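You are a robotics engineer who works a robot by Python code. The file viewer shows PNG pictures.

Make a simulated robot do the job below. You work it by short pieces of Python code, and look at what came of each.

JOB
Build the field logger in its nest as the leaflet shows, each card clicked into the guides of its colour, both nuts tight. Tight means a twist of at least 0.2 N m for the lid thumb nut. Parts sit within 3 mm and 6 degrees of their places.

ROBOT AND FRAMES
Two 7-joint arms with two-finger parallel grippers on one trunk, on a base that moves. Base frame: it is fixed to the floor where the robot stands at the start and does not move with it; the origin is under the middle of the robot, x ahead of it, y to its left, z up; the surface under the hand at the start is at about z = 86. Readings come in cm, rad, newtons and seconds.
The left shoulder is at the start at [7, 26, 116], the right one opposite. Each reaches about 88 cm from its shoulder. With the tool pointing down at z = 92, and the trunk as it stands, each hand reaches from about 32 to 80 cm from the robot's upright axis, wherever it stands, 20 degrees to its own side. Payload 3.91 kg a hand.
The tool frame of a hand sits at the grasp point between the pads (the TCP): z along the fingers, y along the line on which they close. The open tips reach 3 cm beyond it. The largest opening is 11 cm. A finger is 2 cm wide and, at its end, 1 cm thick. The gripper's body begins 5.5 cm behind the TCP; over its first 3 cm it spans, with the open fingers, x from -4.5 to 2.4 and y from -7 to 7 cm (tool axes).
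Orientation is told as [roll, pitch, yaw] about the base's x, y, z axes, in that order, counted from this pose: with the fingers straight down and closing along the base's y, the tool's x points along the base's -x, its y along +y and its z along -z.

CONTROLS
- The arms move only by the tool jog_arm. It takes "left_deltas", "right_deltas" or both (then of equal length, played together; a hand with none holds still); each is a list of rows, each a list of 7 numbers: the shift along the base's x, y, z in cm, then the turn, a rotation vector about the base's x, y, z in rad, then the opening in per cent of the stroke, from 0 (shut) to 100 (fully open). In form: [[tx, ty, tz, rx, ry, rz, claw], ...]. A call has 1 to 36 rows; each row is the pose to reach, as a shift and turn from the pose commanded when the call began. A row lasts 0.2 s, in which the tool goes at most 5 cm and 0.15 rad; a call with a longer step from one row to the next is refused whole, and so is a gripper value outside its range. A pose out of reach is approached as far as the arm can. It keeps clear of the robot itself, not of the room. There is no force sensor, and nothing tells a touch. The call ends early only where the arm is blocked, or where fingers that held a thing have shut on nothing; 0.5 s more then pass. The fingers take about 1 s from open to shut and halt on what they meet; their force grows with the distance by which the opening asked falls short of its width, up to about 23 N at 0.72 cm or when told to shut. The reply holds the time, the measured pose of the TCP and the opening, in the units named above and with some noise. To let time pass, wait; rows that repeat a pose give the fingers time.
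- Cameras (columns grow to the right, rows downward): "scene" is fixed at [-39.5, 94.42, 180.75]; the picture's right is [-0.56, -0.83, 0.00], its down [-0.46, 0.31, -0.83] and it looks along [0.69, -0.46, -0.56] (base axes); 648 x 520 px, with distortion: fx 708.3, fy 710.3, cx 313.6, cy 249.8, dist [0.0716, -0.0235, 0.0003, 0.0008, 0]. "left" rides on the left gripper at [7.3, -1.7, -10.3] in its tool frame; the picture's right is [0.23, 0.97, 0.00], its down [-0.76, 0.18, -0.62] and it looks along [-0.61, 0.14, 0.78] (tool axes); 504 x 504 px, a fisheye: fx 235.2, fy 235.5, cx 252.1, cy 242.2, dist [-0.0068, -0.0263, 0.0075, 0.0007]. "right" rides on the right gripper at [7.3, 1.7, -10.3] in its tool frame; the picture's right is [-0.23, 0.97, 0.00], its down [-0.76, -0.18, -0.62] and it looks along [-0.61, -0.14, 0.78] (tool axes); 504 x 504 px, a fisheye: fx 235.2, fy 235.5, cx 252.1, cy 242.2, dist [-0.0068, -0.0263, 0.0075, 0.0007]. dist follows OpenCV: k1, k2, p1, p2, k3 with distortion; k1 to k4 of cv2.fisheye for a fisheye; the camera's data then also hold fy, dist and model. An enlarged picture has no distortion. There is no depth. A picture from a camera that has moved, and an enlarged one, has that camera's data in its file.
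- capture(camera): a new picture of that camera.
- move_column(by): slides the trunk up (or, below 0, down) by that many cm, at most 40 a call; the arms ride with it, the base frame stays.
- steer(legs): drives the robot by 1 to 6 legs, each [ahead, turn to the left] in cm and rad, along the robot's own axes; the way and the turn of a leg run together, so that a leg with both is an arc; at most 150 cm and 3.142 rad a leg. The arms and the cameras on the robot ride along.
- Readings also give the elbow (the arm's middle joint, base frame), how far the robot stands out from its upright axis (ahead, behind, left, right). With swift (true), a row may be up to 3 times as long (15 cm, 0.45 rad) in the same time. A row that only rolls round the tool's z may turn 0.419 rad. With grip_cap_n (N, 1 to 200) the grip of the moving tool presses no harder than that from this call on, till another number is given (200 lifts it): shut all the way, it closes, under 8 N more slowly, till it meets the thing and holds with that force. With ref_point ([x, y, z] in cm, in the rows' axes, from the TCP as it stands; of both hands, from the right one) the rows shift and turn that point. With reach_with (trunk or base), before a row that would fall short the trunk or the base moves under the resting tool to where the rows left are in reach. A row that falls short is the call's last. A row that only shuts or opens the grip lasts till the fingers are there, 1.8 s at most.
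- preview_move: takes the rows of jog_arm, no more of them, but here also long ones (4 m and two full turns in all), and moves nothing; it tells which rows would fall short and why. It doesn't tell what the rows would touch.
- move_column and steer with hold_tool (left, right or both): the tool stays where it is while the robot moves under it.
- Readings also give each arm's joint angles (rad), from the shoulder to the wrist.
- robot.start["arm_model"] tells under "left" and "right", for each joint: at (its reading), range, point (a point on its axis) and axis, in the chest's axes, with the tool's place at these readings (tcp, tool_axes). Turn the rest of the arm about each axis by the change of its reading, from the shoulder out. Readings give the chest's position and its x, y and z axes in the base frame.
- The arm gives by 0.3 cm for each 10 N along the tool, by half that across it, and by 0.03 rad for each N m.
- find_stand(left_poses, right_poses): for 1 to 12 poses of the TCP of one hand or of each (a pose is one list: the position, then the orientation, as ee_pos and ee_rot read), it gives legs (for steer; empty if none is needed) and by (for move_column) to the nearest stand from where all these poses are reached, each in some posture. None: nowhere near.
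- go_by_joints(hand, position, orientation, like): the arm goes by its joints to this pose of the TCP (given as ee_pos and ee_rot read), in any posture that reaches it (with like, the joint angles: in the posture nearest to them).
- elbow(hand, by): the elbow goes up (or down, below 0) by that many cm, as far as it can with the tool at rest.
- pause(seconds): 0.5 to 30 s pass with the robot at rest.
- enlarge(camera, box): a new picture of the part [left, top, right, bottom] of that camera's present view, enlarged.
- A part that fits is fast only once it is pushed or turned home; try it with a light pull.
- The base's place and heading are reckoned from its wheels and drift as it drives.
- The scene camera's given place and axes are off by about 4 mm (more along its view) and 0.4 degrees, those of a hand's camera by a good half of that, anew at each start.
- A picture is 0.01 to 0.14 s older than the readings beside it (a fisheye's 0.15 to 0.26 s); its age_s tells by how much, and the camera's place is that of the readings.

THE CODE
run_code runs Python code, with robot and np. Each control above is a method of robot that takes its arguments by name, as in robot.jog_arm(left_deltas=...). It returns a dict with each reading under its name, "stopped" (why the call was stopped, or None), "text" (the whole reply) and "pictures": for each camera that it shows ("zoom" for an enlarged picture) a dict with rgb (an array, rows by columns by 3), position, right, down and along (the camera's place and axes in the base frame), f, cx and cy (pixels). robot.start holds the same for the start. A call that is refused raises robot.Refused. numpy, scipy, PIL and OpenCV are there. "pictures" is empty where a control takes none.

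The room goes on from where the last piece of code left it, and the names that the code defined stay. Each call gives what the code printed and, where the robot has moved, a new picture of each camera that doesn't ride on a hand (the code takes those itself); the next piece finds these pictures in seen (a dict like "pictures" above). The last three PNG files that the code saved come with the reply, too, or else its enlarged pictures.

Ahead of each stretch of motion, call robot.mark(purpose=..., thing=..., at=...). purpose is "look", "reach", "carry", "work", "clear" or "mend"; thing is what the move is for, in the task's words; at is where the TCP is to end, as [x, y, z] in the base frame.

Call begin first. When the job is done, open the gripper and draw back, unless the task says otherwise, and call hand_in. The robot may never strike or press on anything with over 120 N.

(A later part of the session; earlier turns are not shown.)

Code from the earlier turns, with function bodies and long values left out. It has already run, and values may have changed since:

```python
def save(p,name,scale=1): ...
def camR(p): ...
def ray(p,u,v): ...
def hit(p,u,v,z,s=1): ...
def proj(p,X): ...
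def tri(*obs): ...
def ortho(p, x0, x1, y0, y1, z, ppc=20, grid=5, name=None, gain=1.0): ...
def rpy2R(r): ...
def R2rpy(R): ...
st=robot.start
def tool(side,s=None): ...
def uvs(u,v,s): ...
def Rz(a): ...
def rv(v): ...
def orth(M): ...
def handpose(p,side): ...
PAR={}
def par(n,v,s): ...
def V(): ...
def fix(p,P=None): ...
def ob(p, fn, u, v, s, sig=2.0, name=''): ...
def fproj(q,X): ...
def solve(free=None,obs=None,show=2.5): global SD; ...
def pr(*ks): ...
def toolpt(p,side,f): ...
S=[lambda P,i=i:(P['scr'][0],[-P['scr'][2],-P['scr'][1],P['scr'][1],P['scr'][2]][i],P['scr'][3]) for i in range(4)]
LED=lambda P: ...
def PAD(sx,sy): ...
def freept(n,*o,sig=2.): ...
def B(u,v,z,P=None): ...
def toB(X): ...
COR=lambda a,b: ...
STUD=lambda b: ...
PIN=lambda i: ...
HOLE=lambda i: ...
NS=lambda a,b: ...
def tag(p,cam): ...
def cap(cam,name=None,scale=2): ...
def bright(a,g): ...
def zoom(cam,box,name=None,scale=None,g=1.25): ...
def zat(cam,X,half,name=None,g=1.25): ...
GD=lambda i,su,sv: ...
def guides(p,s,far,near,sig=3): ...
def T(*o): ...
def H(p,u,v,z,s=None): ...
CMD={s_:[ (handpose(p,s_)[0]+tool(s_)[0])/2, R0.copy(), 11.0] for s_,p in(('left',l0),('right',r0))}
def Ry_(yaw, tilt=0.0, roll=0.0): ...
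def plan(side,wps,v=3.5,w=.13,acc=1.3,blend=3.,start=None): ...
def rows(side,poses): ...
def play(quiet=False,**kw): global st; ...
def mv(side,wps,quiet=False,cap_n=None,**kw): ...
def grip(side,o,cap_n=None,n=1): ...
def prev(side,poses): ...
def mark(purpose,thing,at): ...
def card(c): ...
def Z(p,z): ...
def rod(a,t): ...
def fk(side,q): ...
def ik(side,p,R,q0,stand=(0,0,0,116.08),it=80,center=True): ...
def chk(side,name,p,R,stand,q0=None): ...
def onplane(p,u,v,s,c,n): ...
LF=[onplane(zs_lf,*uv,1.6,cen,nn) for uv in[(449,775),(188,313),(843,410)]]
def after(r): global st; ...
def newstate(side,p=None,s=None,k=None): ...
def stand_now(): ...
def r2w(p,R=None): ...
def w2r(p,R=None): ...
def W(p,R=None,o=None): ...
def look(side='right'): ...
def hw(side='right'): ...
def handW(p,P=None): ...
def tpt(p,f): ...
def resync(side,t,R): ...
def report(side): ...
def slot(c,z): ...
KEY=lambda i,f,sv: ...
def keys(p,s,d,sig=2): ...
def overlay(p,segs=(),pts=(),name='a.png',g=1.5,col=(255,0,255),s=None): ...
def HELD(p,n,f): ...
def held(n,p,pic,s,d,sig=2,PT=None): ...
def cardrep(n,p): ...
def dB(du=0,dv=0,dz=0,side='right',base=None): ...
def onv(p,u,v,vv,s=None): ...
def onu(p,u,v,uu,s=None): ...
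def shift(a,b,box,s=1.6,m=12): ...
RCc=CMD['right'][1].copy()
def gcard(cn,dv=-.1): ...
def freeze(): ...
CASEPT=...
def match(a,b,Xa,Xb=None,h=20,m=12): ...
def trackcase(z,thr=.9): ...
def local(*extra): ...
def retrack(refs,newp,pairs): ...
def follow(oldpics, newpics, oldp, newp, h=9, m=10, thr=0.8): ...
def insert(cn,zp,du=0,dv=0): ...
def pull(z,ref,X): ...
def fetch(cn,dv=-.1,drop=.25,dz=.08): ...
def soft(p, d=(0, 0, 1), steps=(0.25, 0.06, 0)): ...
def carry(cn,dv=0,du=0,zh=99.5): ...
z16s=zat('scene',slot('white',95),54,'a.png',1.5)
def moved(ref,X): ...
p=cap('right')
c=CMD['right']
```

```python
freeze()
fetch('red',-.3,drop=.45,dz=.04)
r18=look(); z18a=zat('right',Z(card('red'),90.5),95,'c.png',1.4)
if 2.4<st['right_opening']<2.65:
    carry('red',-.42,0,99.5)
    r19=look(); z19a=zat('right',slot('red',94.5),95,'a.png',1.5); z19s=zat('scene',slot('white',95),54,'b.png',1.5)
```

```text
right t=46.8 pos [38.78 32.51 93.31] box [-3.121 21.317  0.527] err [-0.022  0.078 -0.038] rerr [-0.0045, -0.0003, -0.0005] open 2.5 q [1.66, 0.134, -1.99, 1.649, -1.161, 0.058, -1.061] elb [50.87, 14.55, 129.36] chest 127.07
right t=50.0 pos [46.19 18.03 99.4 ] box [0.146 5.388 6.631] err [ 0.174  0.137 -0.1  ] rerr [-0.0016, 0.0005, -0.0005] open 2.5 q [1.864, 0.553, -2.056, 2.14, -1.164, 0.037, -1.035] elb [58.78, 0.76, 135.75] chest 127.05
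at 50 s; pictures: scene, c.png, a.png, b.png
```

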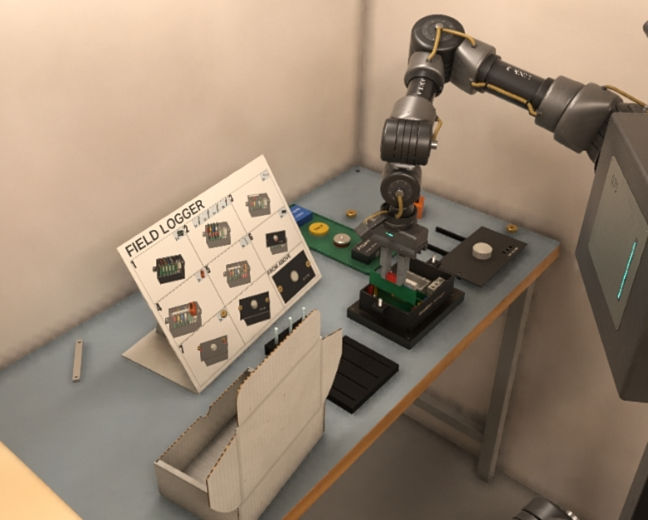

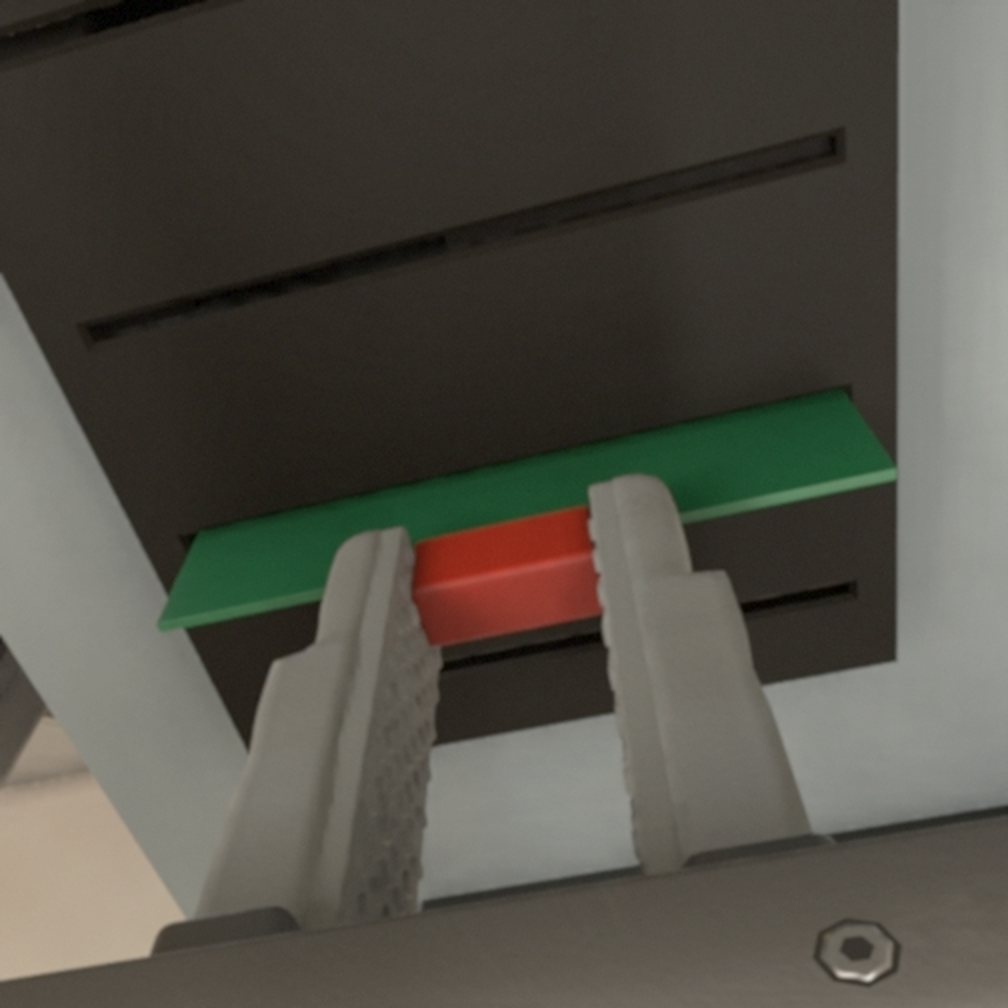

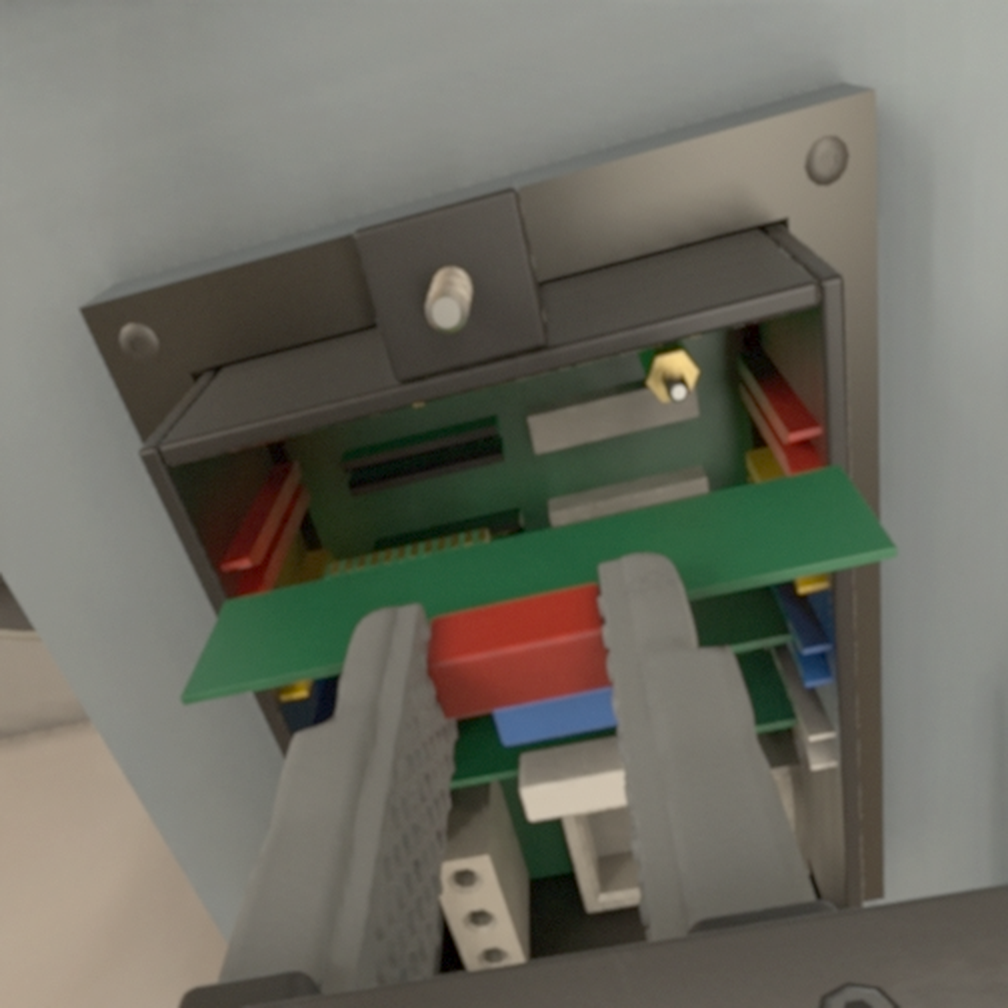

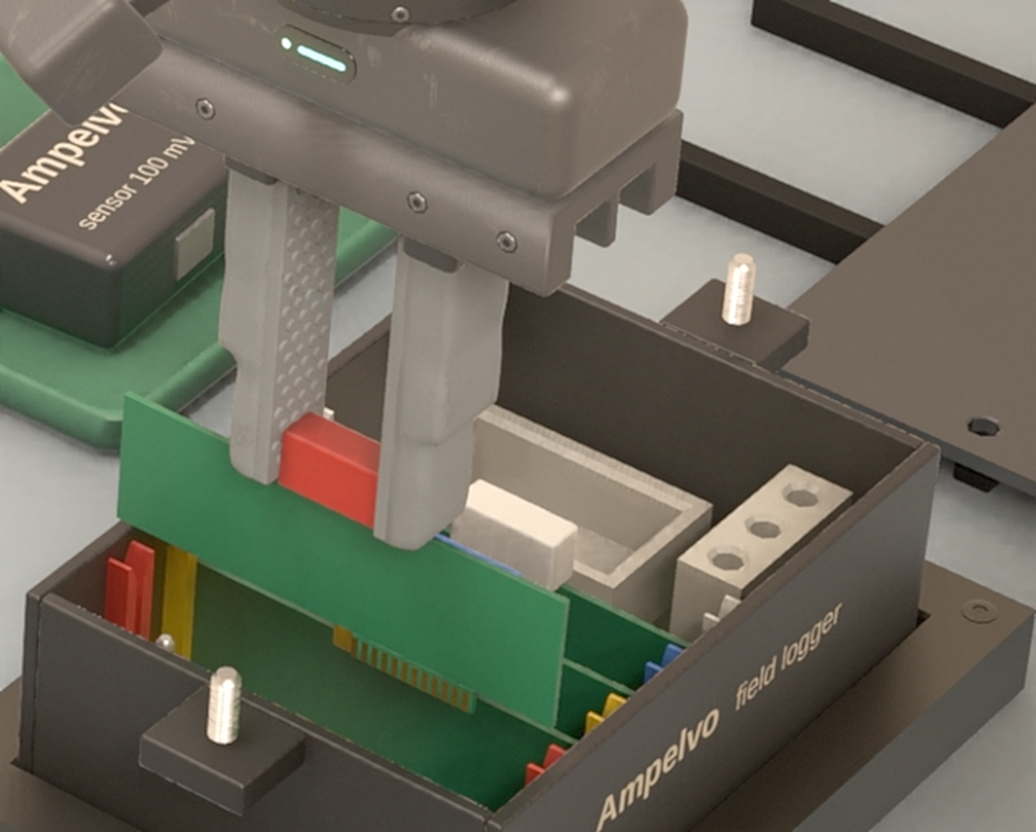

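```python
trackcase(z19s)
keys(z19a,2,{0:[(528,417),(535,456),None,(699,416)]})
ob(z19a,PIN(0),679,392,2);ob(z19a,STUD(1),445,313,2)
for i,uv in enumerate([(463,877),(477,918),(491,955)]): ob(z19a,HOLE(i),*uv,2)
for f,uv in [(S[0],(506,241)),(S[1],(417,201)),(S[2],(205,108)),(LED,(286.5,44))]: ob(z19s,tpt(r19,f),*uv,1.6,2,'tool')
par('hr',[.1,0,3.05,0,0,0],np.array([.15,.03,.15,.01,.03,.01]))
held('hr',r19,z19a,2,dict(botN=(224,600),botF=(840,464),topN=(183,697),topF=(897,548),tongN=(329,564),tongF=(489,529)))
held('hr',r19,z19s,1.6,dict(botN=(553,727),botF=(117,516),topN=(564,602),topF=(124,394),tongN=(472,712),tongF=(349,655)))
local('hr');pr('hr');cardrep('hr',r19);print(toB(slot('red',90)))
```

```text
case points ['studL', 'studR', 'holes', 'cNR', 'cFL', 'txt']
rms 0.8211016519023498
case moved [0.062 0.049 0.   ] -0.0003
hr [0.121, 0.0067, 3.0159, 0.0021, 0.0174, 0.0021] +- [0.0247, 0.016, 0.0294, 0.004, 0.0074, 0.0033]
botN [-5.303  5.647  0.617]
botF [5.622 5.628 0.6  ]
topN [-5.299  5.598  3.737]
topF [5.627 5.579 3.72 ]
hand [0.156 5.472 6.745] 99.55516197233919 [ 0.    -0.002 -1.291] cmd [-0.06   5.309  6.731]
[ 0.     5.583 -2.81 ]
at 50 s; pictures: none, as the robot has not moved
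```

```python
mark('work','red card',slot('red',94.2))
c=CMD['right'];play(right=[(dB(*d),c[1],0) for d in[(-.1,-.03,-.05),(-.14,-.04,-.2),(-.14,-.04,-.5),(-.14,-.04,-.85),(-.14,-.04,-1.1)]])
r20=look(); z20a=zat('right',slot('red',94),95,'a.png',1.5); z20s=zat('scene',slot('white',95),54,'b.png',1.5)
```

```text
right t=51.5 pos [46.08 17.79 98.47] box [-0.026  5.192  5.702] err [ 0.188 -0.028  0.07 ] rerr [-0.0016, 0.0005, -0.0005] open 2.5 q [1.838, 0.552, -2.063, 2.136, -1.157, 0.01, -1.038] elb [58.88, 0.78, 134.44] chest 127.05
at 51 s; pictures: scene, a.png, b.png
```

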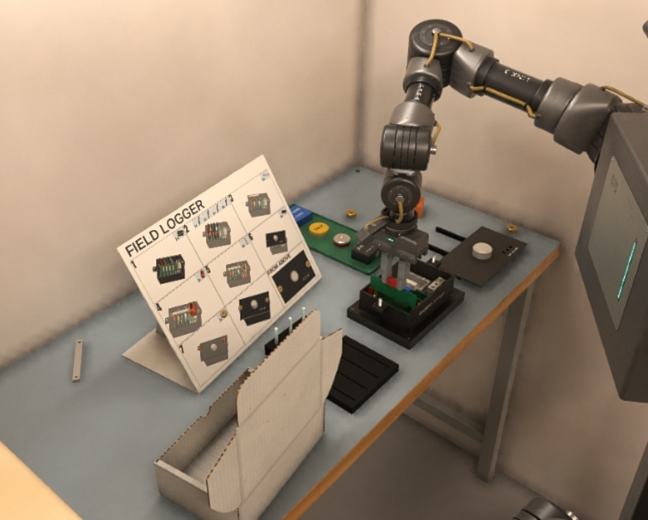

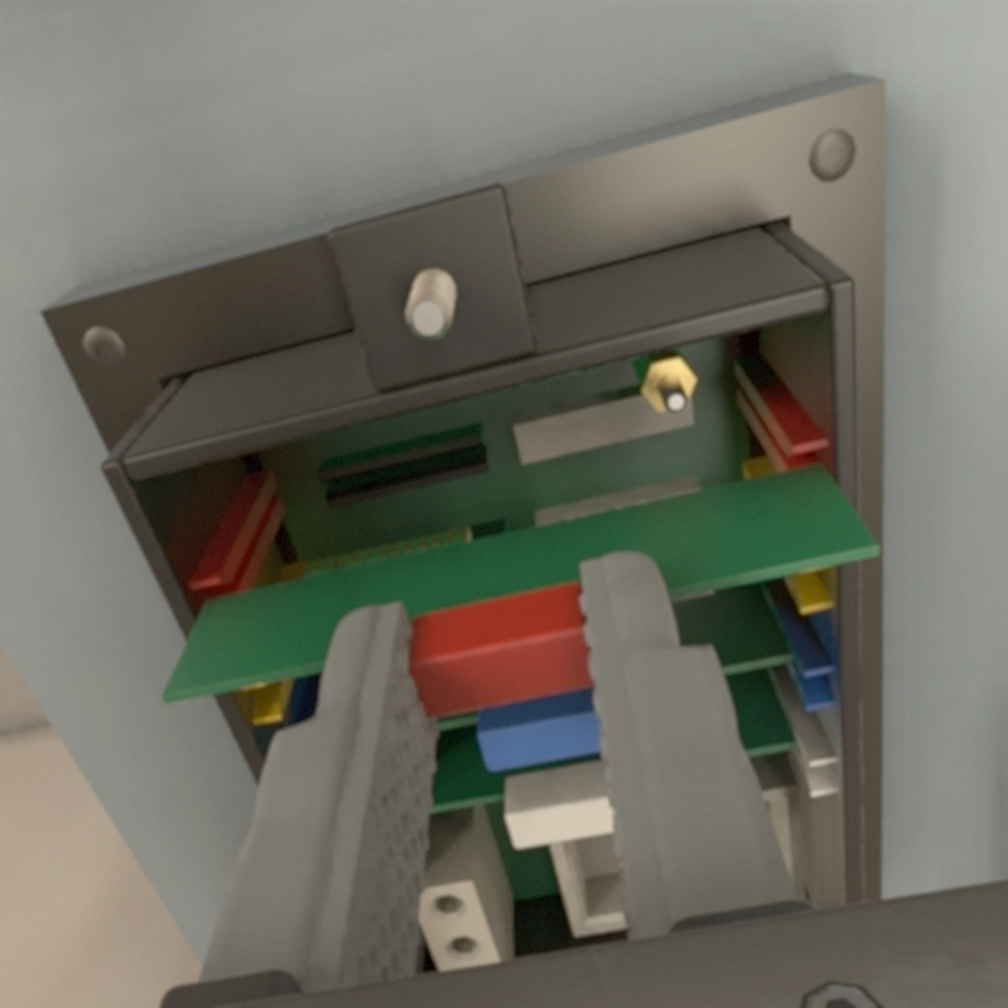

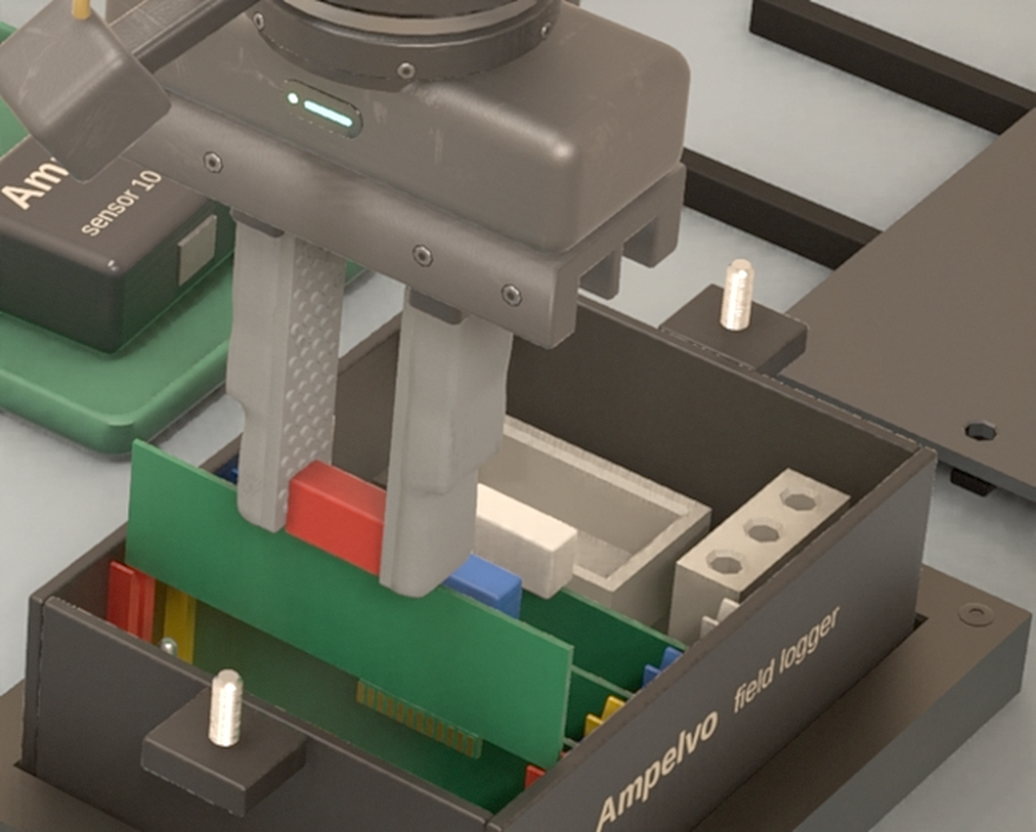

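```python
insert('red',93.4)
r21=look(); z21s=zat('scene',slot('white',95),54,'a.png',1.5); z21a=zat('right',slot('red',90),100,'b.png',1.6)
if st['right_ee_pos'][2]<94.35 and not st['stopped']:
    c=CMD['right'];play(right=[(Z(c[0],z),c[1],0) for z in(94.1,94.4,94.48,94.5)])
    moved(z21s,B(1.2,6.15,-1.3));look();zat('right',slot('red',90),100,'c.png',1.6)
```

```text
right t=53.6 pos [45.97 17.95 94.05] box [-0.089  5.372  1.281] err [0.078 0.132 0.65 ] rerr [-0.0013, -0.0005, 0.0015] open 2.5 q [1.733, 0.539, -2.087, 2.08, -1.124, -0.08, -1.084] elb [59.09, 1.87, 131.4] chest 127.02
right t=54.5 pos [45.95 17.77 94.42] box [-0.157  5.204  1.651] err [ 0.058 -0.048 -0.08 ] rerr [-0.0045, -0.0003, 0.0015] open 2.5 q [1.74, 0.539, -2.084, 2.089, -1.131, -0.075, -1.075] elb [59.34, 1.74, 131.15] chest 126.94
studL [ 1.4 -4.9]; studR [ 0.9 -0.5]; gRed [ 1.1 -4.1]; gYel [-0.3 -3.8]; holes [ 0.7 -0.9]; cNR [ 0.6 -0.2]; cFL [ 1.1 -4.4]; txt [ 0.8 -2.3]; gN [ 1.3 -3.5]; PART [-0.4 -4.2];
at 55 s; pictures: scene, a.png, b.png, c.png
```

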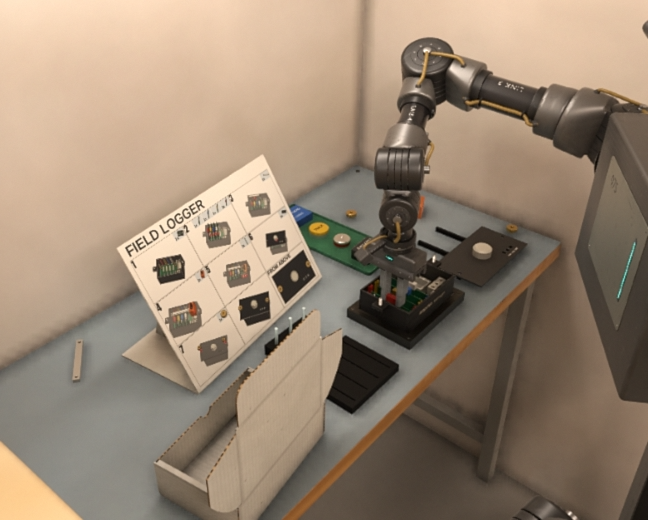

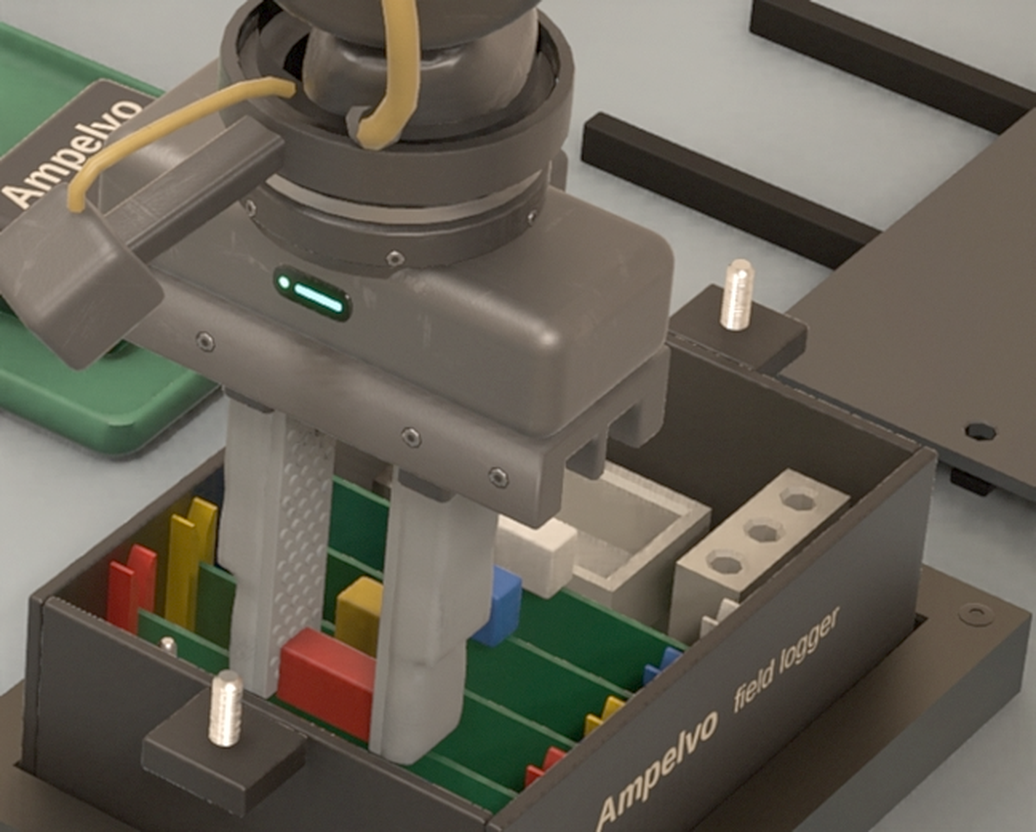

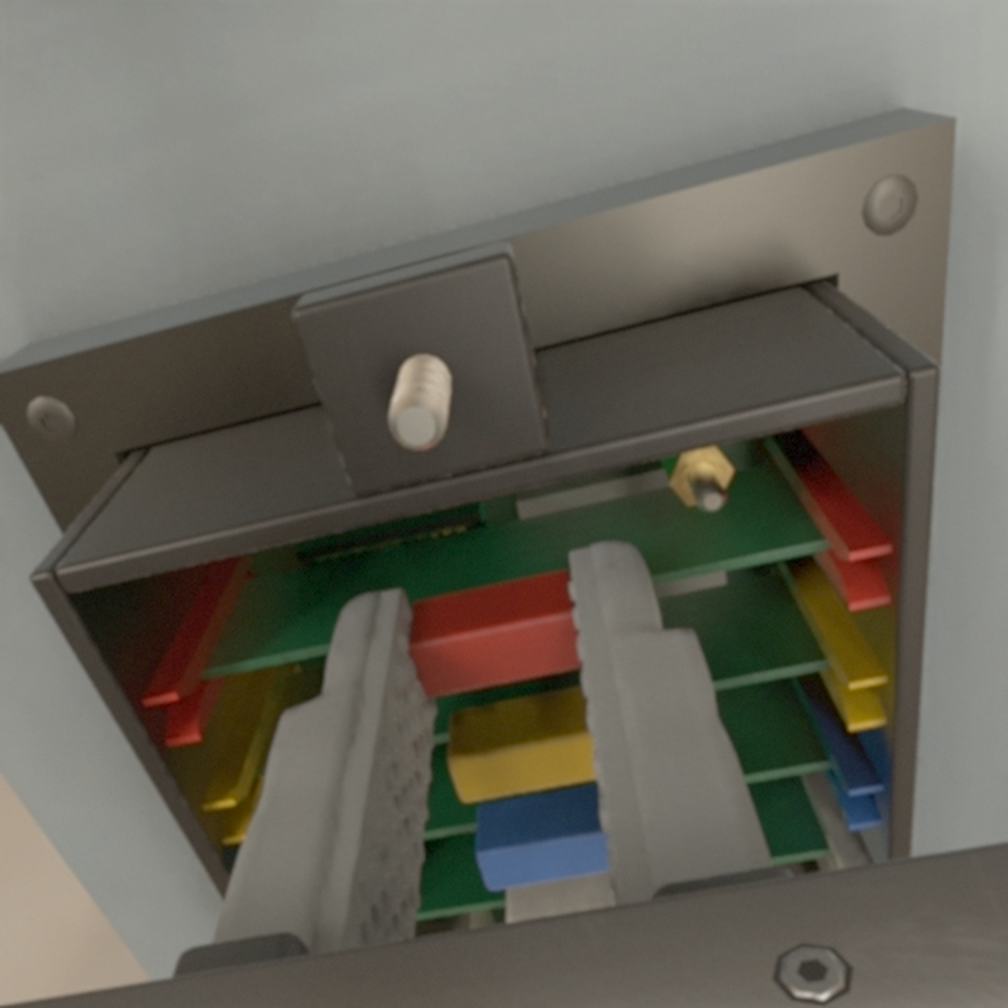

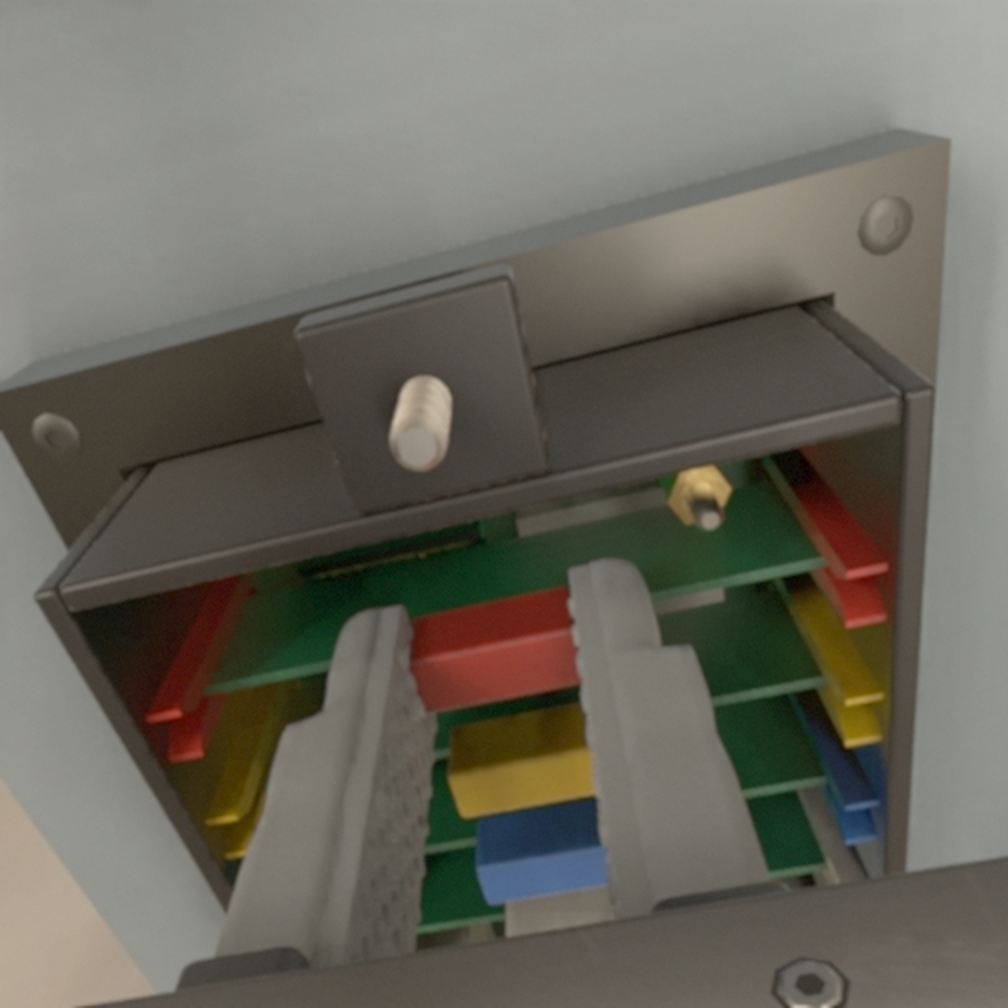

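```python
def quad(a,b,c,d,n=40):
    s,t=np.meshgrid(np.linspace(0,1,n),np.linspace(0,1,n)); s=s.reshape(-1,1);t=t.reshape(-1,1)
    a,b,c,d=map(np.array,(a,b,c,d)); return (1-s)*(1-t)*a+s*(1-t)*b+s*t*c+(1-s)*t*d
OBST=dict(leaflet=quad(LF[0],LF[1],LF[3],LF[2]),carton=np.vstack([quad([28.6,47.5,86],[28.6,47.5,115.4],[20.6,66,115],[20.6,66,86]),quad([31.2,41.6,99],[31.2,41.6,106],[18,72.3,105],[18,72.3,99])]),
  back=quad([72,98,86],[72,98,170],[106,-19,170],[106,-19,86],90),rwall=quad([106,-19,86],[106,-19,170],[0,-47.5,170],[0,-47.5,86],90))
def clear(side,q,stand):
    t,R,pts,axs=fk(side,q); c=np.array([stand[0],stand[1],stand[3]]);Rb=Rz(stand[2]); pts=pts@Rb.T+c;t=Rb@t+c;R=Rb@R
    sph=[(pts[1],7.5),(pts[3],6.5),(pts[4],6),(pts[5],6),(t+R@[8,1.7,-11],3)]+[(pts[1]+(pts[3]-pts[1])*s,5.5) for s in np.linspace(0,1,10)]+[(pts[3]+(pts[4]-pts[3])*s,4.3) for s in np.linspace(0,1,8)]+[(t+R@[0,y,z],3) for y in(-4.3,0,4.3) for z in(-7.5,-10)]+[(t+R@[0,y,z],1.3) for y in(-1.5,1.5) for z in(-3,0,2)]
    return {k:round(float(min(np.linalg.norm(v-p,axis=1).min()-r for p,r in sph)),1) for k,v in OBST.items()}
def chk2(name,p,R,stand,q=None,side='right'):
    q=chk(side,name,p,R,stand,q); print('        ',clear(side,q,stand)); return q
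zs_bar2=zat('scene',[69.4,75,86.8],34,'a.png',1.2)
q=None
for hd in(.85,1.15,1.45,1.72): q=chk2('hold%.2f'%hd,[63,27,120.5],Ry_(-.375),(0,0,hd,127),q)
for d in(36,40,44,48):
    sd=(d*np.cos(1.72),d*np.sin(1.72),1.72,127);print(d);q2=q
    for z in(120,104,89.3): q2=chk2('bar%d'%z,[69.4,75,z],Ry_(-.375),sd,q2)
```

```text
right hold0.85  err 0.00 margin 0.14 [ 2.25  0.31 -2.42  1.24 -1.22  0.8  -2.7 ] [ 51.   4. 148.]
         {'leaflet': 13.9, 'carton': 32.7, 'back': 22.5, 'rwall': 20.6}
  right hold1.15  err 0.00 margin 0.07 [ 2.47  0.79 -2.46  1.59 -1.4   0.58 -2.61] [ 58.   3. 148.]
         {'leaflet': 13.9, 'carton': 32.7, 'back': 22.5, 'rwall': 27.3}
  right hold1.45  err 19.91 margin 0.00 [ 2.97  1.2  -2.57  1.8  -1.47  0.44 -2.62] [ 62.   5. 142.]
         {'leaflet': 17.0, 'carton': 30.5, 'back': 24.3, 'rwall': 28.0}
  right hold1.72  err 78.80 margin 0.00 [ 2.97  1.39 -1.42  1.59 -1.47  0.3  -2.66] [ 61.  17. 137.]
         {'leaflet': 25.8, 'carton': 30.4, 'back': 26.7, 'rwall': 40.5}
36
  right bar120    err 41.56 margin 0.00 [ 2.93  1.07 -2.57  0.59 -1.47  0.52 -3.  ] [ 50.  58. 146.]
         {'leaflet': 29.5, 'carton': 7.2, 'back': 3.0, 'rwall': 78.1}
  right bar104    err 12.28 margin 0.00 [ 2.65  1.51 -2.57  0.89 -1.47  0.01 -3.  ] [ 56.  56. 129.]
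         {'leaflet': 7.6, 'carton': 6.6, 'back': -0.4, 'rwall': 78.1}
  right bar89     err 0.47 margin 0.00 [ 1.66  1.48 -2.26  0.99 -1.06  0.32 -3.  ] [ 56.  58. 126.]
         {'leaflet': 3.2, 'carton': 5.8, 'back': 2.9, 'rwall': 78.1}
40
  right bar120    err 69.67 margin 0.00 [ 2.97  0.8  -2.57  1.84 -1.47  1.26 -3.  ] [ 43.  61. 154.]
         {'leaflet': 37.4, 'carton': 6.6, 'back': 31.2, 'rwall': 82.1}
  right bar104    err 0.00 margin 0.31 [-0.12  2.05 -0.84  1.37 -0.67  0.64 -2.7 ] [ 52.  59. 142.]
         {'leaflet': 4.5, 'carton': 6.6, 'back': 2.9, 'rwall': 82.1}
  right bar89     err 0.00 margin 0.44 [-0.67  1.85 -0.55  1.24 -0.37  0.52 -2.56] [ 54.  63. 132.]
         {'leaflet': 3.1, 'carton': 6.6, 'back': 2.9, 'rwall': 82.1}
44
  right bar120    err 39.33 margin 0.00 [ 2.97  1.3  -0.68  0.03 -1.47 -2.01 -3.  ] [ 54.  59. 139.]
         {'leaflet': 22.2, 'carton': 6.2, 'back': -2.7, 'rwall': 82.7}
  right bar104    err 0.00 margin 0.33 [-0.03  2.09 -1.04  1.44 -0.54  0.64 -2.68] [ 52.  61. 143.]
         {'leaflet': 4.5, 'carton': 6.2, 'back': 2.9, 'rwall': 85.3}
  right bar89     err 0.00 margin 0.44 [-0.48  1.85 -0.83  1.31 -0.27  0.5  -2.56] [ 54.  65. 133.]
         {'leaflet': 3.2, 'carton': 6.2, 'back': 2.9, 'rwall': 86.1}
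48
  right bar120    err 38.43 margin 0.00 [ 2.97  1.33 -0.69  0.03 -1.47 -2.01 -3.  ] [ 54.  63. 138.]
         {'leaflet': 20.5, 'carton': 5.7, 'back': -1.8, 'rwall': 86.5}
  right bar104    err 40.25 margin 0.00 [ 1.71  1.64  0.46  0.03 -1.47 -2.01 -3.  ] [ 55.  59. 129.]
         {'leaflet': 11.4, 'carton': 5.7, 'back': -4.5, 'rwall': 79.9}
  right bar89     err 172.54 margin 0.00 [ 2.97  0.4   0.34  0.03 -1.47 -0.03 -3.  ] [ 33.  64. 161.]
         {'leaflet': 39.2, 'carton': 5.7, 'back': 34.0, 'rwall': 90.0}
at 55 s; pictures: a.png
```

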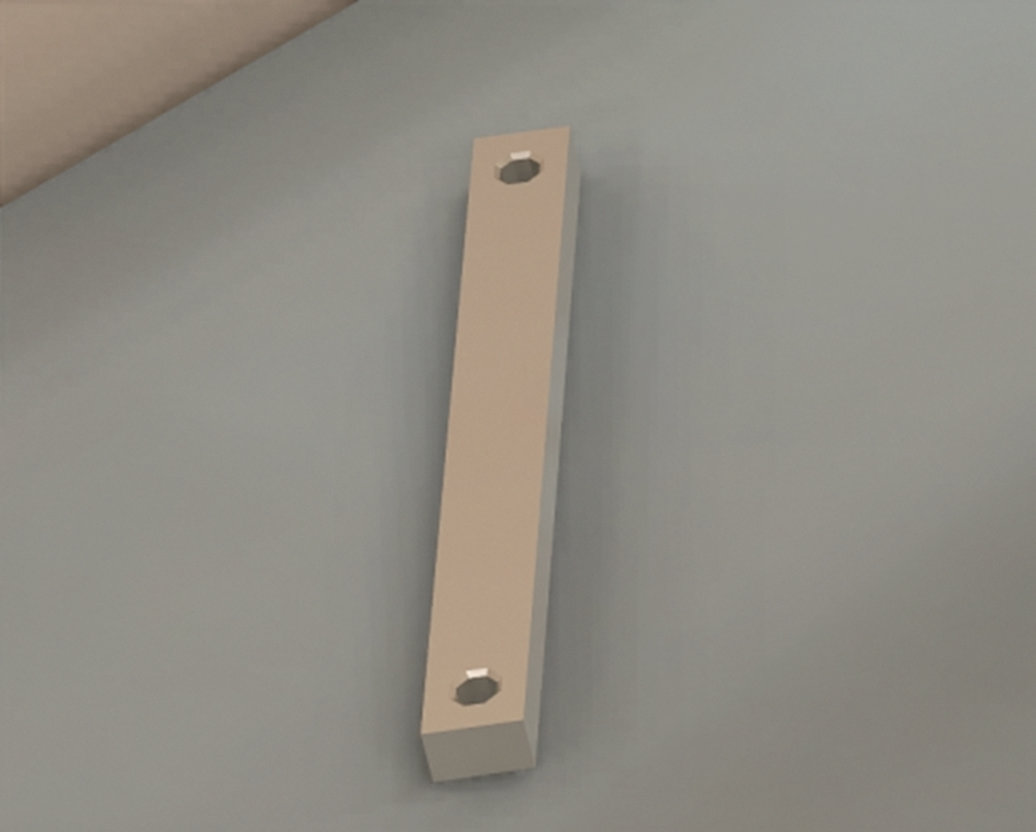

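```python
def drive(sd,legs):
    x,y,h,z=sd
    for d,t in legs:
        if abs(t)<1e-6: x+=d*np.cos(h);y+=d*np.sin(h)
        else: r=d/t; x+=r*(np.sin(h+t)-np.sin(h)); y+=r*(np.cos(h)-np.cos(h+t))
        h+=t
    return (x,y,h,z)
qs=np.array([1.9,.6,-2.1,1.6,-1.1,.2,-2.6])
for legs,zt in [([[0,.65],[46,0]],138),([[0,.65],[42,0]],138),([[0,.95],[50,-.6]],138),([[0,1.15],[55,-.9]],138),([[0,1.25],[58,-.8]],127),([[0,1.25],[54,-.8]],127)]:
    sd=drive((0,0,.85,zt),legs);print(legs,np.round(sd,2),'shoulder',(Rz(sd[2])@[7,-26,0])[:2]+sd[:2])
    for p in([64,76,120],[69.4,75,104],[69.4,75,89.3]): chk2('bar%d'%p[2],p,Ry_(-.375),sd,qs)
```

```text
[[0, 0.65], [46, 0]] [  3.25  45.88   1.5  138.  ] shoulder [29.684 51.028]
  right bar120    err 17.08 margin 0.00 [ 2.88  1.44 -2.57  1.93 -1.47  0.2  -2.46] [ 67.  53. 144.]
         {'leaflet': 18.7, 'carton': 15.3, 'back': 8.6, 'rwall': 72.7}
  right bar104    err 0.00 margin 0.18 [ 1.67  1.54 -1.95  1.66 -1.29 -0.02 -2.72] [ 68.  53. 137.]
         {'leaflet': 4.5, 'carton': 15.3, 'back': 2.8, 'rwall': 72.6}
  right bar89     err 0.00 margin 0.28 [ 1.21  1.34 -2.02  1.42 -0.77  0.02 -2.72] [ 67.  59. 133.]
         {'leaflet': 5.8, 'carton': 15.3, 'back': 2.9, 'rwall': 78.8}
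[[0, 0.65], [42, 0]] [  2.97  41.89   1.5  138.  ] shoulder [29.401 47.038]
  right bar120    err 5.00 margin 0.00 [ 2.63  1.31 -2.57  1.8  -1.47  0.23 -2.47] [ 66.  52. 147.]
         {'leaflet': 11.7, 'carton': 15.1, 'back': 8.0, 'rwall': 72.8}
  right bar104    err 0.00 margin 0.22 [ 1.76  1.42 -2.09  1.55 -1.24  0.04 -2.71] [ 67.  53. 138.]
         {'leaflet': 4.5, 'carton': 15.1, 'back': 2.9, 'rwall': 73.0}
  right bar89     err 0.00 margin 0.30 [ 1.26  1.24 -2.06  1.31 -0.79  0.09 -2.71] [ 65.  58. 132.]
         {'leaflet': 5.5, 'carton': 15.1, 'back': 2.9, 'rwall': 76.1}
[[0, 0.95], [50, -0.6]] [  3.48  49.13   1.2  138.  ] shoulder [30.254 46.233]
  right bar120    err 0.00 margin 0.14 [ 2.27  1.   -2.34  1.83 -1.33  0.31 -2.4 ] [ 65.  52. 151.]
         {'leaflet': 8.8, 'carton': 15.2, 'back': 7.8, 'rwall': 73.0}
  right bar104    err 0.00 margin 0.32 [ 1.76  1.07 -2.17  1.58 -1.14  0.09 -2.64] [ 67.  53. 140.]
         {'leaflet': 4.5, 'carton': 15.2, 'back': 2.9, 'rwall': 73.5}
  right bar89     err 0.00 margin 0.29 [ 1.37  0.94 -2.13  1.31 -0.83  0.06 -2.71] [ 66.  58. 131.]
         {'leaflet': 5.6, 'carton': 15.2, 'back': 2.9, 'rwall': 75.1}
[[0, 1.15], [55, -0.9]] [  1.11  53.15   1.1  138.  ] shoulder [27.452 47.596]
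  right bar120    err 0.00 margin 0.16 [ 2.23  0.94 -2.33  1.78 -1.3   0.32 -2.5 ] [ 63.  52. 151.]
         {'leaflet': 8.8, 'carton': 15.1, 'back': 7.8, 'rwall': 73.7}
  right bar104    err 0.00 margin 0.28 [ 1.76  0.99 -2.2   1.51 -1.11  0.13 -2.73] [ 65.  54. 141.]
         {'leaflet': 4.5, 'carton': 15.1, 'back': 2.9, 'rwall': 74.7}
  right bar89     err 0.00 margin 0.23 [ 1.4   0.86 -2.21  1.24 -0.8   0.12 -2.77] [ 63.  58. 132.]
         {'leaflet': 5.4, 'carton': 15.1, 'back': 2.9, 'rwall': 77.2}
[[0, 1.25], [58, -0.8]] [ -7.28  56.     1.3  127.  ] shoulder [19.65  55.785]
  right bar120    err 20.27 margin 0.00 [ 2.89  1.12 -2.57  1.52 -1.47  0.43 -2.97] [ 54.  54. 144.]
         {'leaflet': 20.7, 'carton': 5.3, 'back': 9.3, 'rwall': 77.2}
  right bar104    err 1.78 margin 0.00 [ 2.37  1.34 -2.53  1.36 -1.45  0.2  -3.  ] [ 57.  55. 133.]
         {'leaflet': 4.3, 'carton': 5.3, 'back': 2.9, 'rwall': 77.4}
  right bar89     err 0.34 margin 0.00 [ 1.78  1.31 -2.36  1.29 -1.01  0.2  -3.  ] [ 58.  58. 127.]
         {'leaflet': 3.9, 'carton': 5.3, 'back': 2.9, 'rwall': 80.1}
[[0, 1.25], [54, -0.8]] [ -6.77  52.13   1.3  127.  ] shoulder [20.151 51.923]
  right bar120    err 12.09 margin 0.00 [ 2.71  1.04 -2.57  1.45 -1.47  0.47 -2.94] [ 54.  54. 144.]
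         {'leaflet': 16.0, 'carton': 5.7, 'back': 8.7, 'rwall': 77.5}
  right bar104    err 0.61 margin 0.00 [ 2.25  1.23 -2.48  1.31 -1.37  0.27 -3.  ] [ 57.  55. 134.]
         {'leaflet': 4.4, 'carton': 5.7, 'back': 2.9, 'rwall': 77.3}
  right bar89     err 0.00 margin 0.03 [ 1.72  1.22 -2.33  1.23 -1.    0.24 -2.97] [ 58.  57. 127.]
         {'leaflet': 3.7, 'carton': 5.7, 'back': 2.9, 'rwall': 79.8}
at 55 s; pictures: none, as the robot has not moved
```

```python
freeze()
s=Z(CMD['right'][0],93.85)
up=np.array([50,15.5,112.])
mark('clear','red card',up)
p=[(s+[0,0,.25],RCc,0),(s,RCc,0),(s,RCc,3.6)]+plan('right',[(Z(s,99),None,3.6),(up,Ry_(-1.1),3.6)],blend=3,v=3.5,acc=1.1,start=(s,RCc,3.6))
play(right=p)
r22=look(); z22s=zat('scene',slot('white',95),54,'a.png',1.5); z22a=zat('right',B(0,2,-1),62,'b.png',1.5); l22=cap('left','c.png')
trackcase(z22s);local()
sd=drive((0,0,.85,138),[[0,.63],[41,0]]);print(sd)
q=np.array(st['right_joint angles'])
for p,yw in [([32,83,123],-.47),([45,80,113],-.43),([58,78,102],-.4),([69.4,75,93],-.375),([69.4,75,89.2],-.375)]: q=chk2('b',p,Ry_(yw),sd,q)
```

```text
right t=57.5 pos [ 50.05  15.6  112.08] box [ 3.216  2.034 19.314] err [0.05 0.1  0.08] rerr [0.008, 0.0018, -0.001] open 3.61 q [2.203, 0.67, -2.068, 2.147, -1.234, 0.358, -1.353] elb [57.35, -6.99, 144.37] chest 126.97
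case points ['studL', 'studR', 'gRed', 'gYel', 'holes', 'cFL', 'txt']
rms 0.35521016129633287
case moved [0.065 0.06  0.   ] 0.0002
(np.float64(3.717536603036697), np.float64(40.83111462604324), 1.48, 138)
  right b         err 0.00 margin 0.35 [ 2.26  0.57 -2.16  2.16 -1.11  0.37 -1.26] [ 51.  70. 158.]
         {'leaflet': 34.3, 'carton': 15.3, 'back': 21.3, 'rwall': 74.4}
  right b         err 0.00 margin 0.25 [ 2.05  0.94 -2.22  2.15 -1.21  0.1  -1.67] [ 61.  65. 148.]
         {'leaflet': 19.6, 'carton': 15.3, 'back': 12.9, 'rwall': 74.4}
  right b         err 0.00 margin 0.31 [ 1.68  1.21 -2.09  1.81 -1.16 -0.06 -2.26] [ 66.  58. 138.]
         {'leaflet': 6.8, 'carton': 15.3, 'back': 10.3, 'rwall': 74.4}
  right b         err 0.00 margin 0.31 [ 1.38  1.24 -2.05  1.37 -0.91  0.06 -2.69] [ 66.  56. 134.]
         {'leaflet': 5.4, 'carton': 15.3, 'back': 2.9, 'rwall': 74.4}
  right b         err 0.00 margin 0.31 [ 1.27  1.18 -2.06  1.29 -0.8   0.09 -2.69] [ 66.  58. 132.]
         {'leaflet': 5.4, 'carton': 15.3, 'back': 2.9, 'rwall': 74.4}
at 58 s; pictures: scene, a.png, b.png, c.png
```

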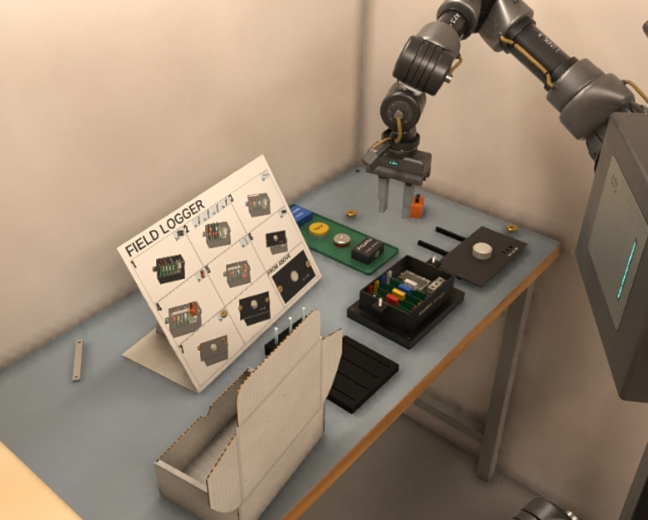

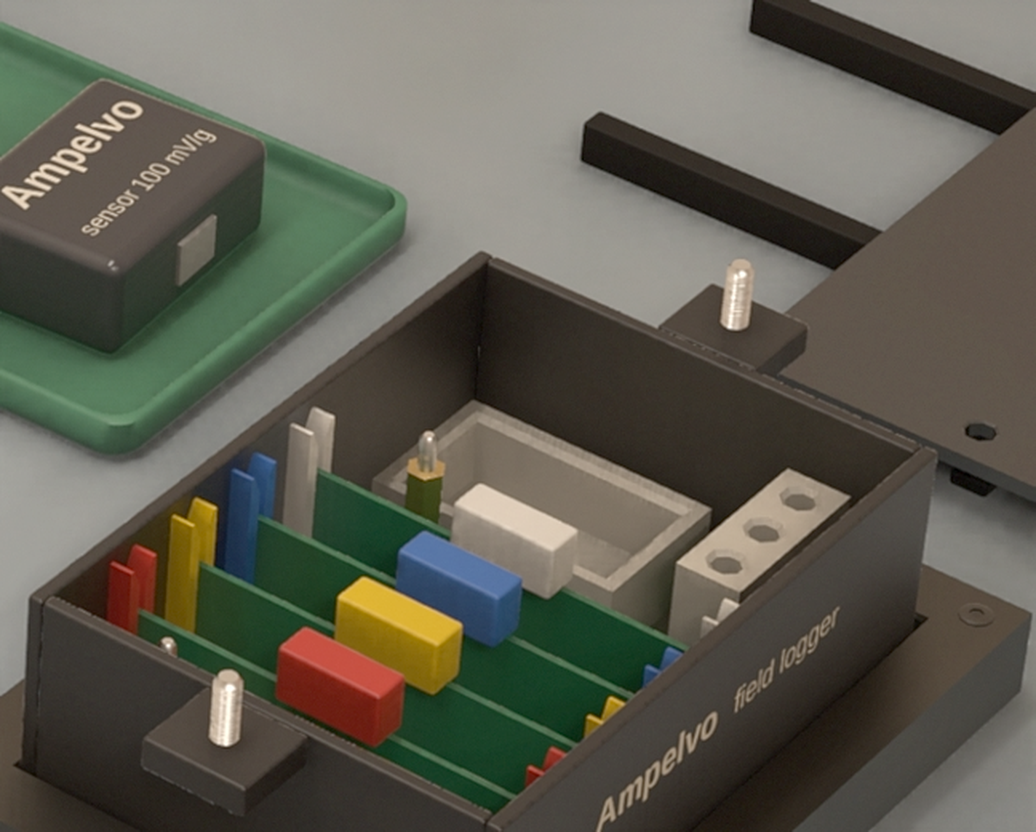

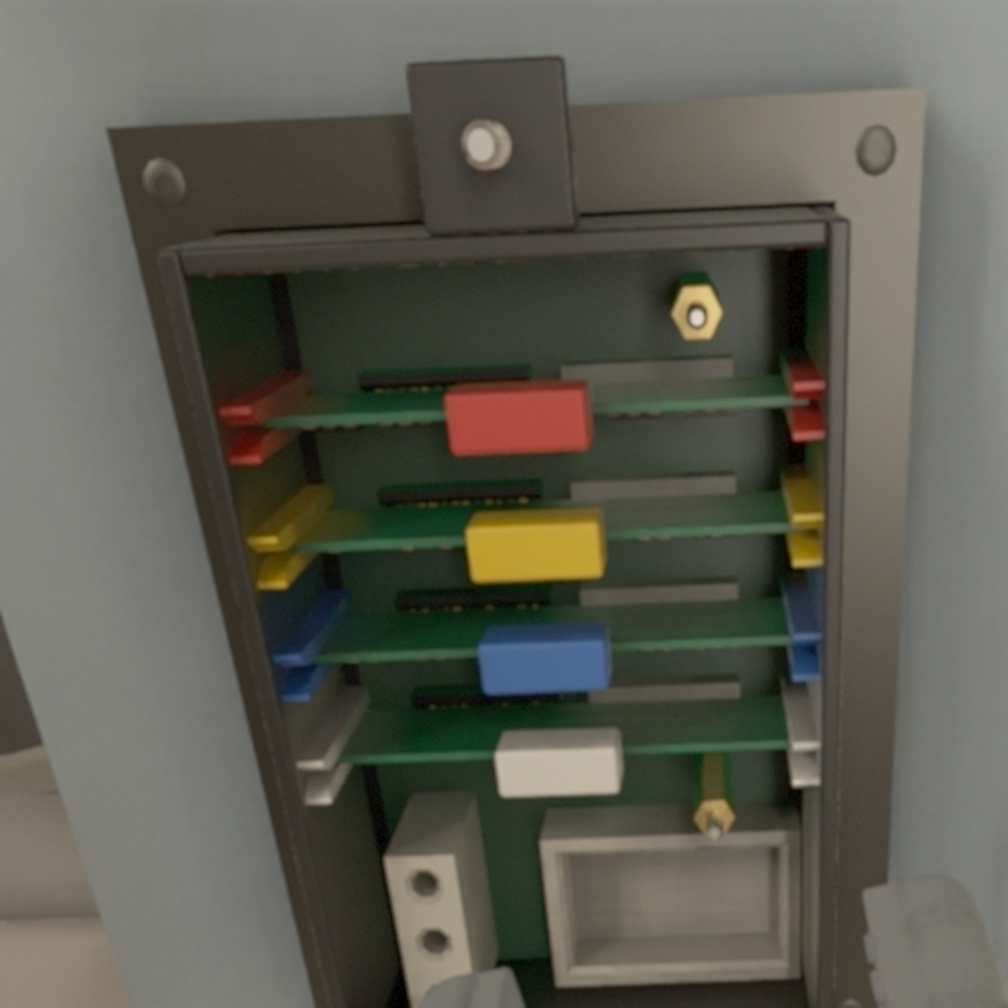

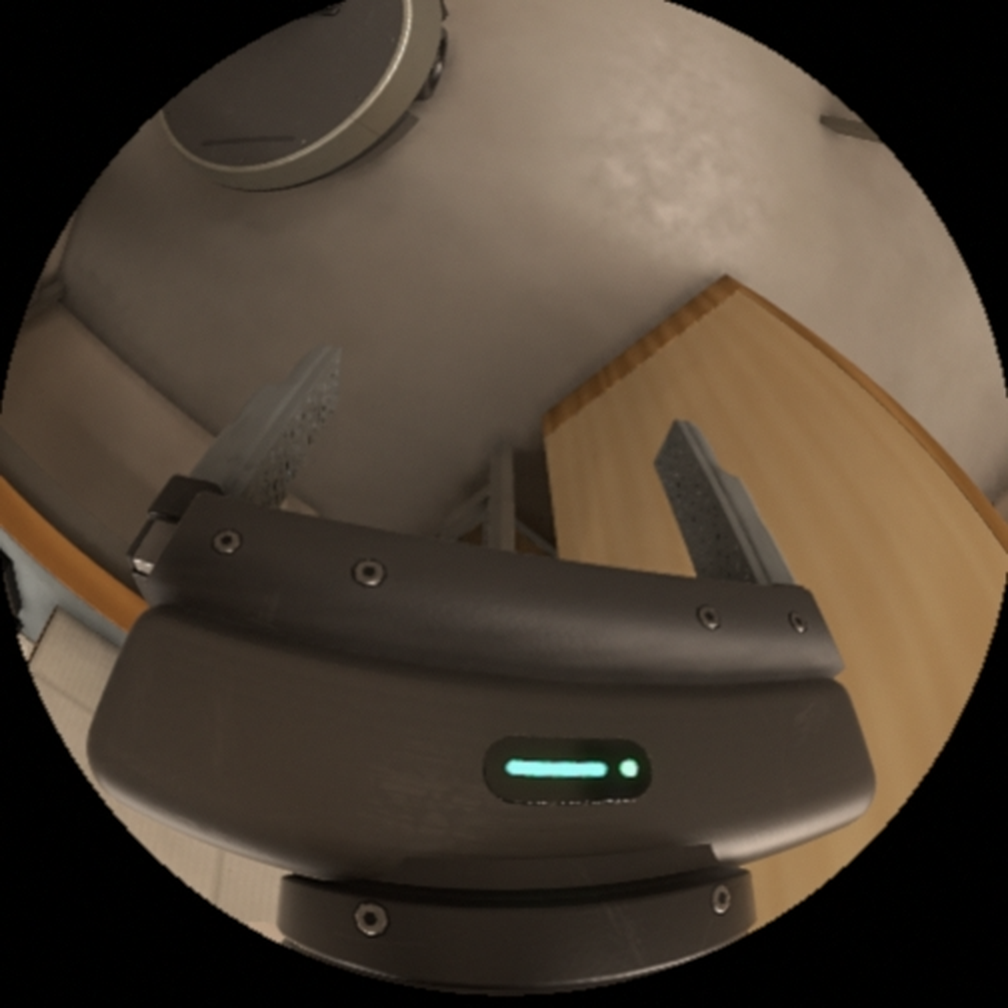

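```python
mark('reach','retaining bar',[69.4,75,89.1])
after(robot.move_column(by=11))
if not st['stopped']:
    after(robot.steer(legs=[[0,0.628],[41,0]]))
BASE=2; par('base2',PAR['base1'][0],np.array([1.5,1.5,.05,.001,.001,.03]))
r23=look(); save(r23,'a.png',2)
```

```text
clock: 59.4
left_ee_pos: [-15.93, 50.1, 100.91]
left_ee_rot: [0.0, 0.0, 0.842]
left_opening: 11.0
left_joint angles: [-0.965, 1.894, 0.208, 2.347, -0.843, -0.367, 2.402]
left_elbow: [-33.43, 55.09, 142.69]
right_ee_pos: [50.06, 15.63, 122.89]
right_ee_rot: [0.002, 0.006, -1.101]
right_opening: 3.61
right_joint angles: [2.201, 0.668, -2.073, 2.147, -1.229, 0.354, -1.353]
right_elbow: [57.23, -6.82, 155.63]
trunk travel left (down, up): [-89.0, 5.0]
robot x, y, heading: [-0.15, -0.2, 0.841]
stands out: [51.7, 28.4, 69.8, 55.1]
chest position: [0.07, 0.02, 137.99]
chest axes: [[0.666, 0.746, -0.0007], [-0.746, 0.666, -0.0001], [0.0004, 0.0006, 1.0]]
clock: 64.2
left_ee_pos: [-38.79, 73.02, 100.95]
left_ee_rot: [0.0, 0.002, 1.483]
left_opening: 11.0
left_joint angles: [-0.965, 1.894, 0.208, 2.349, -0.845, -0.365, 2.403]
left_elbow: [-56.12, 66.65, 142.68]
right_ee_pos: [34.56, 84.96, 123.12]
right_ee_rot: [0.002, 0.005, -0.457]
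right_opening: 3.61
right_joint angles: [2.203, 0.668, -2.072, 2.145, -1.23, 0.358, -1.353]
right_elbow: [53.92, 71.5, 155.3]
trunk travel left (down, up): [-89.0, 5.0]
robot x, y, heading: [3.87, 42.62, 1.489]
stands out: [51.8, 28.4, 69.8, 55.1]
chest position: [3.91, 42.37, 138.07]
chest axes: [[0.0856, 0.9963, -0.0013], [-0.9963, 0.0856, 0.0], [0.0001, 0.0013, 1.0]]
at 64 s; pictures: scene, a.png
```

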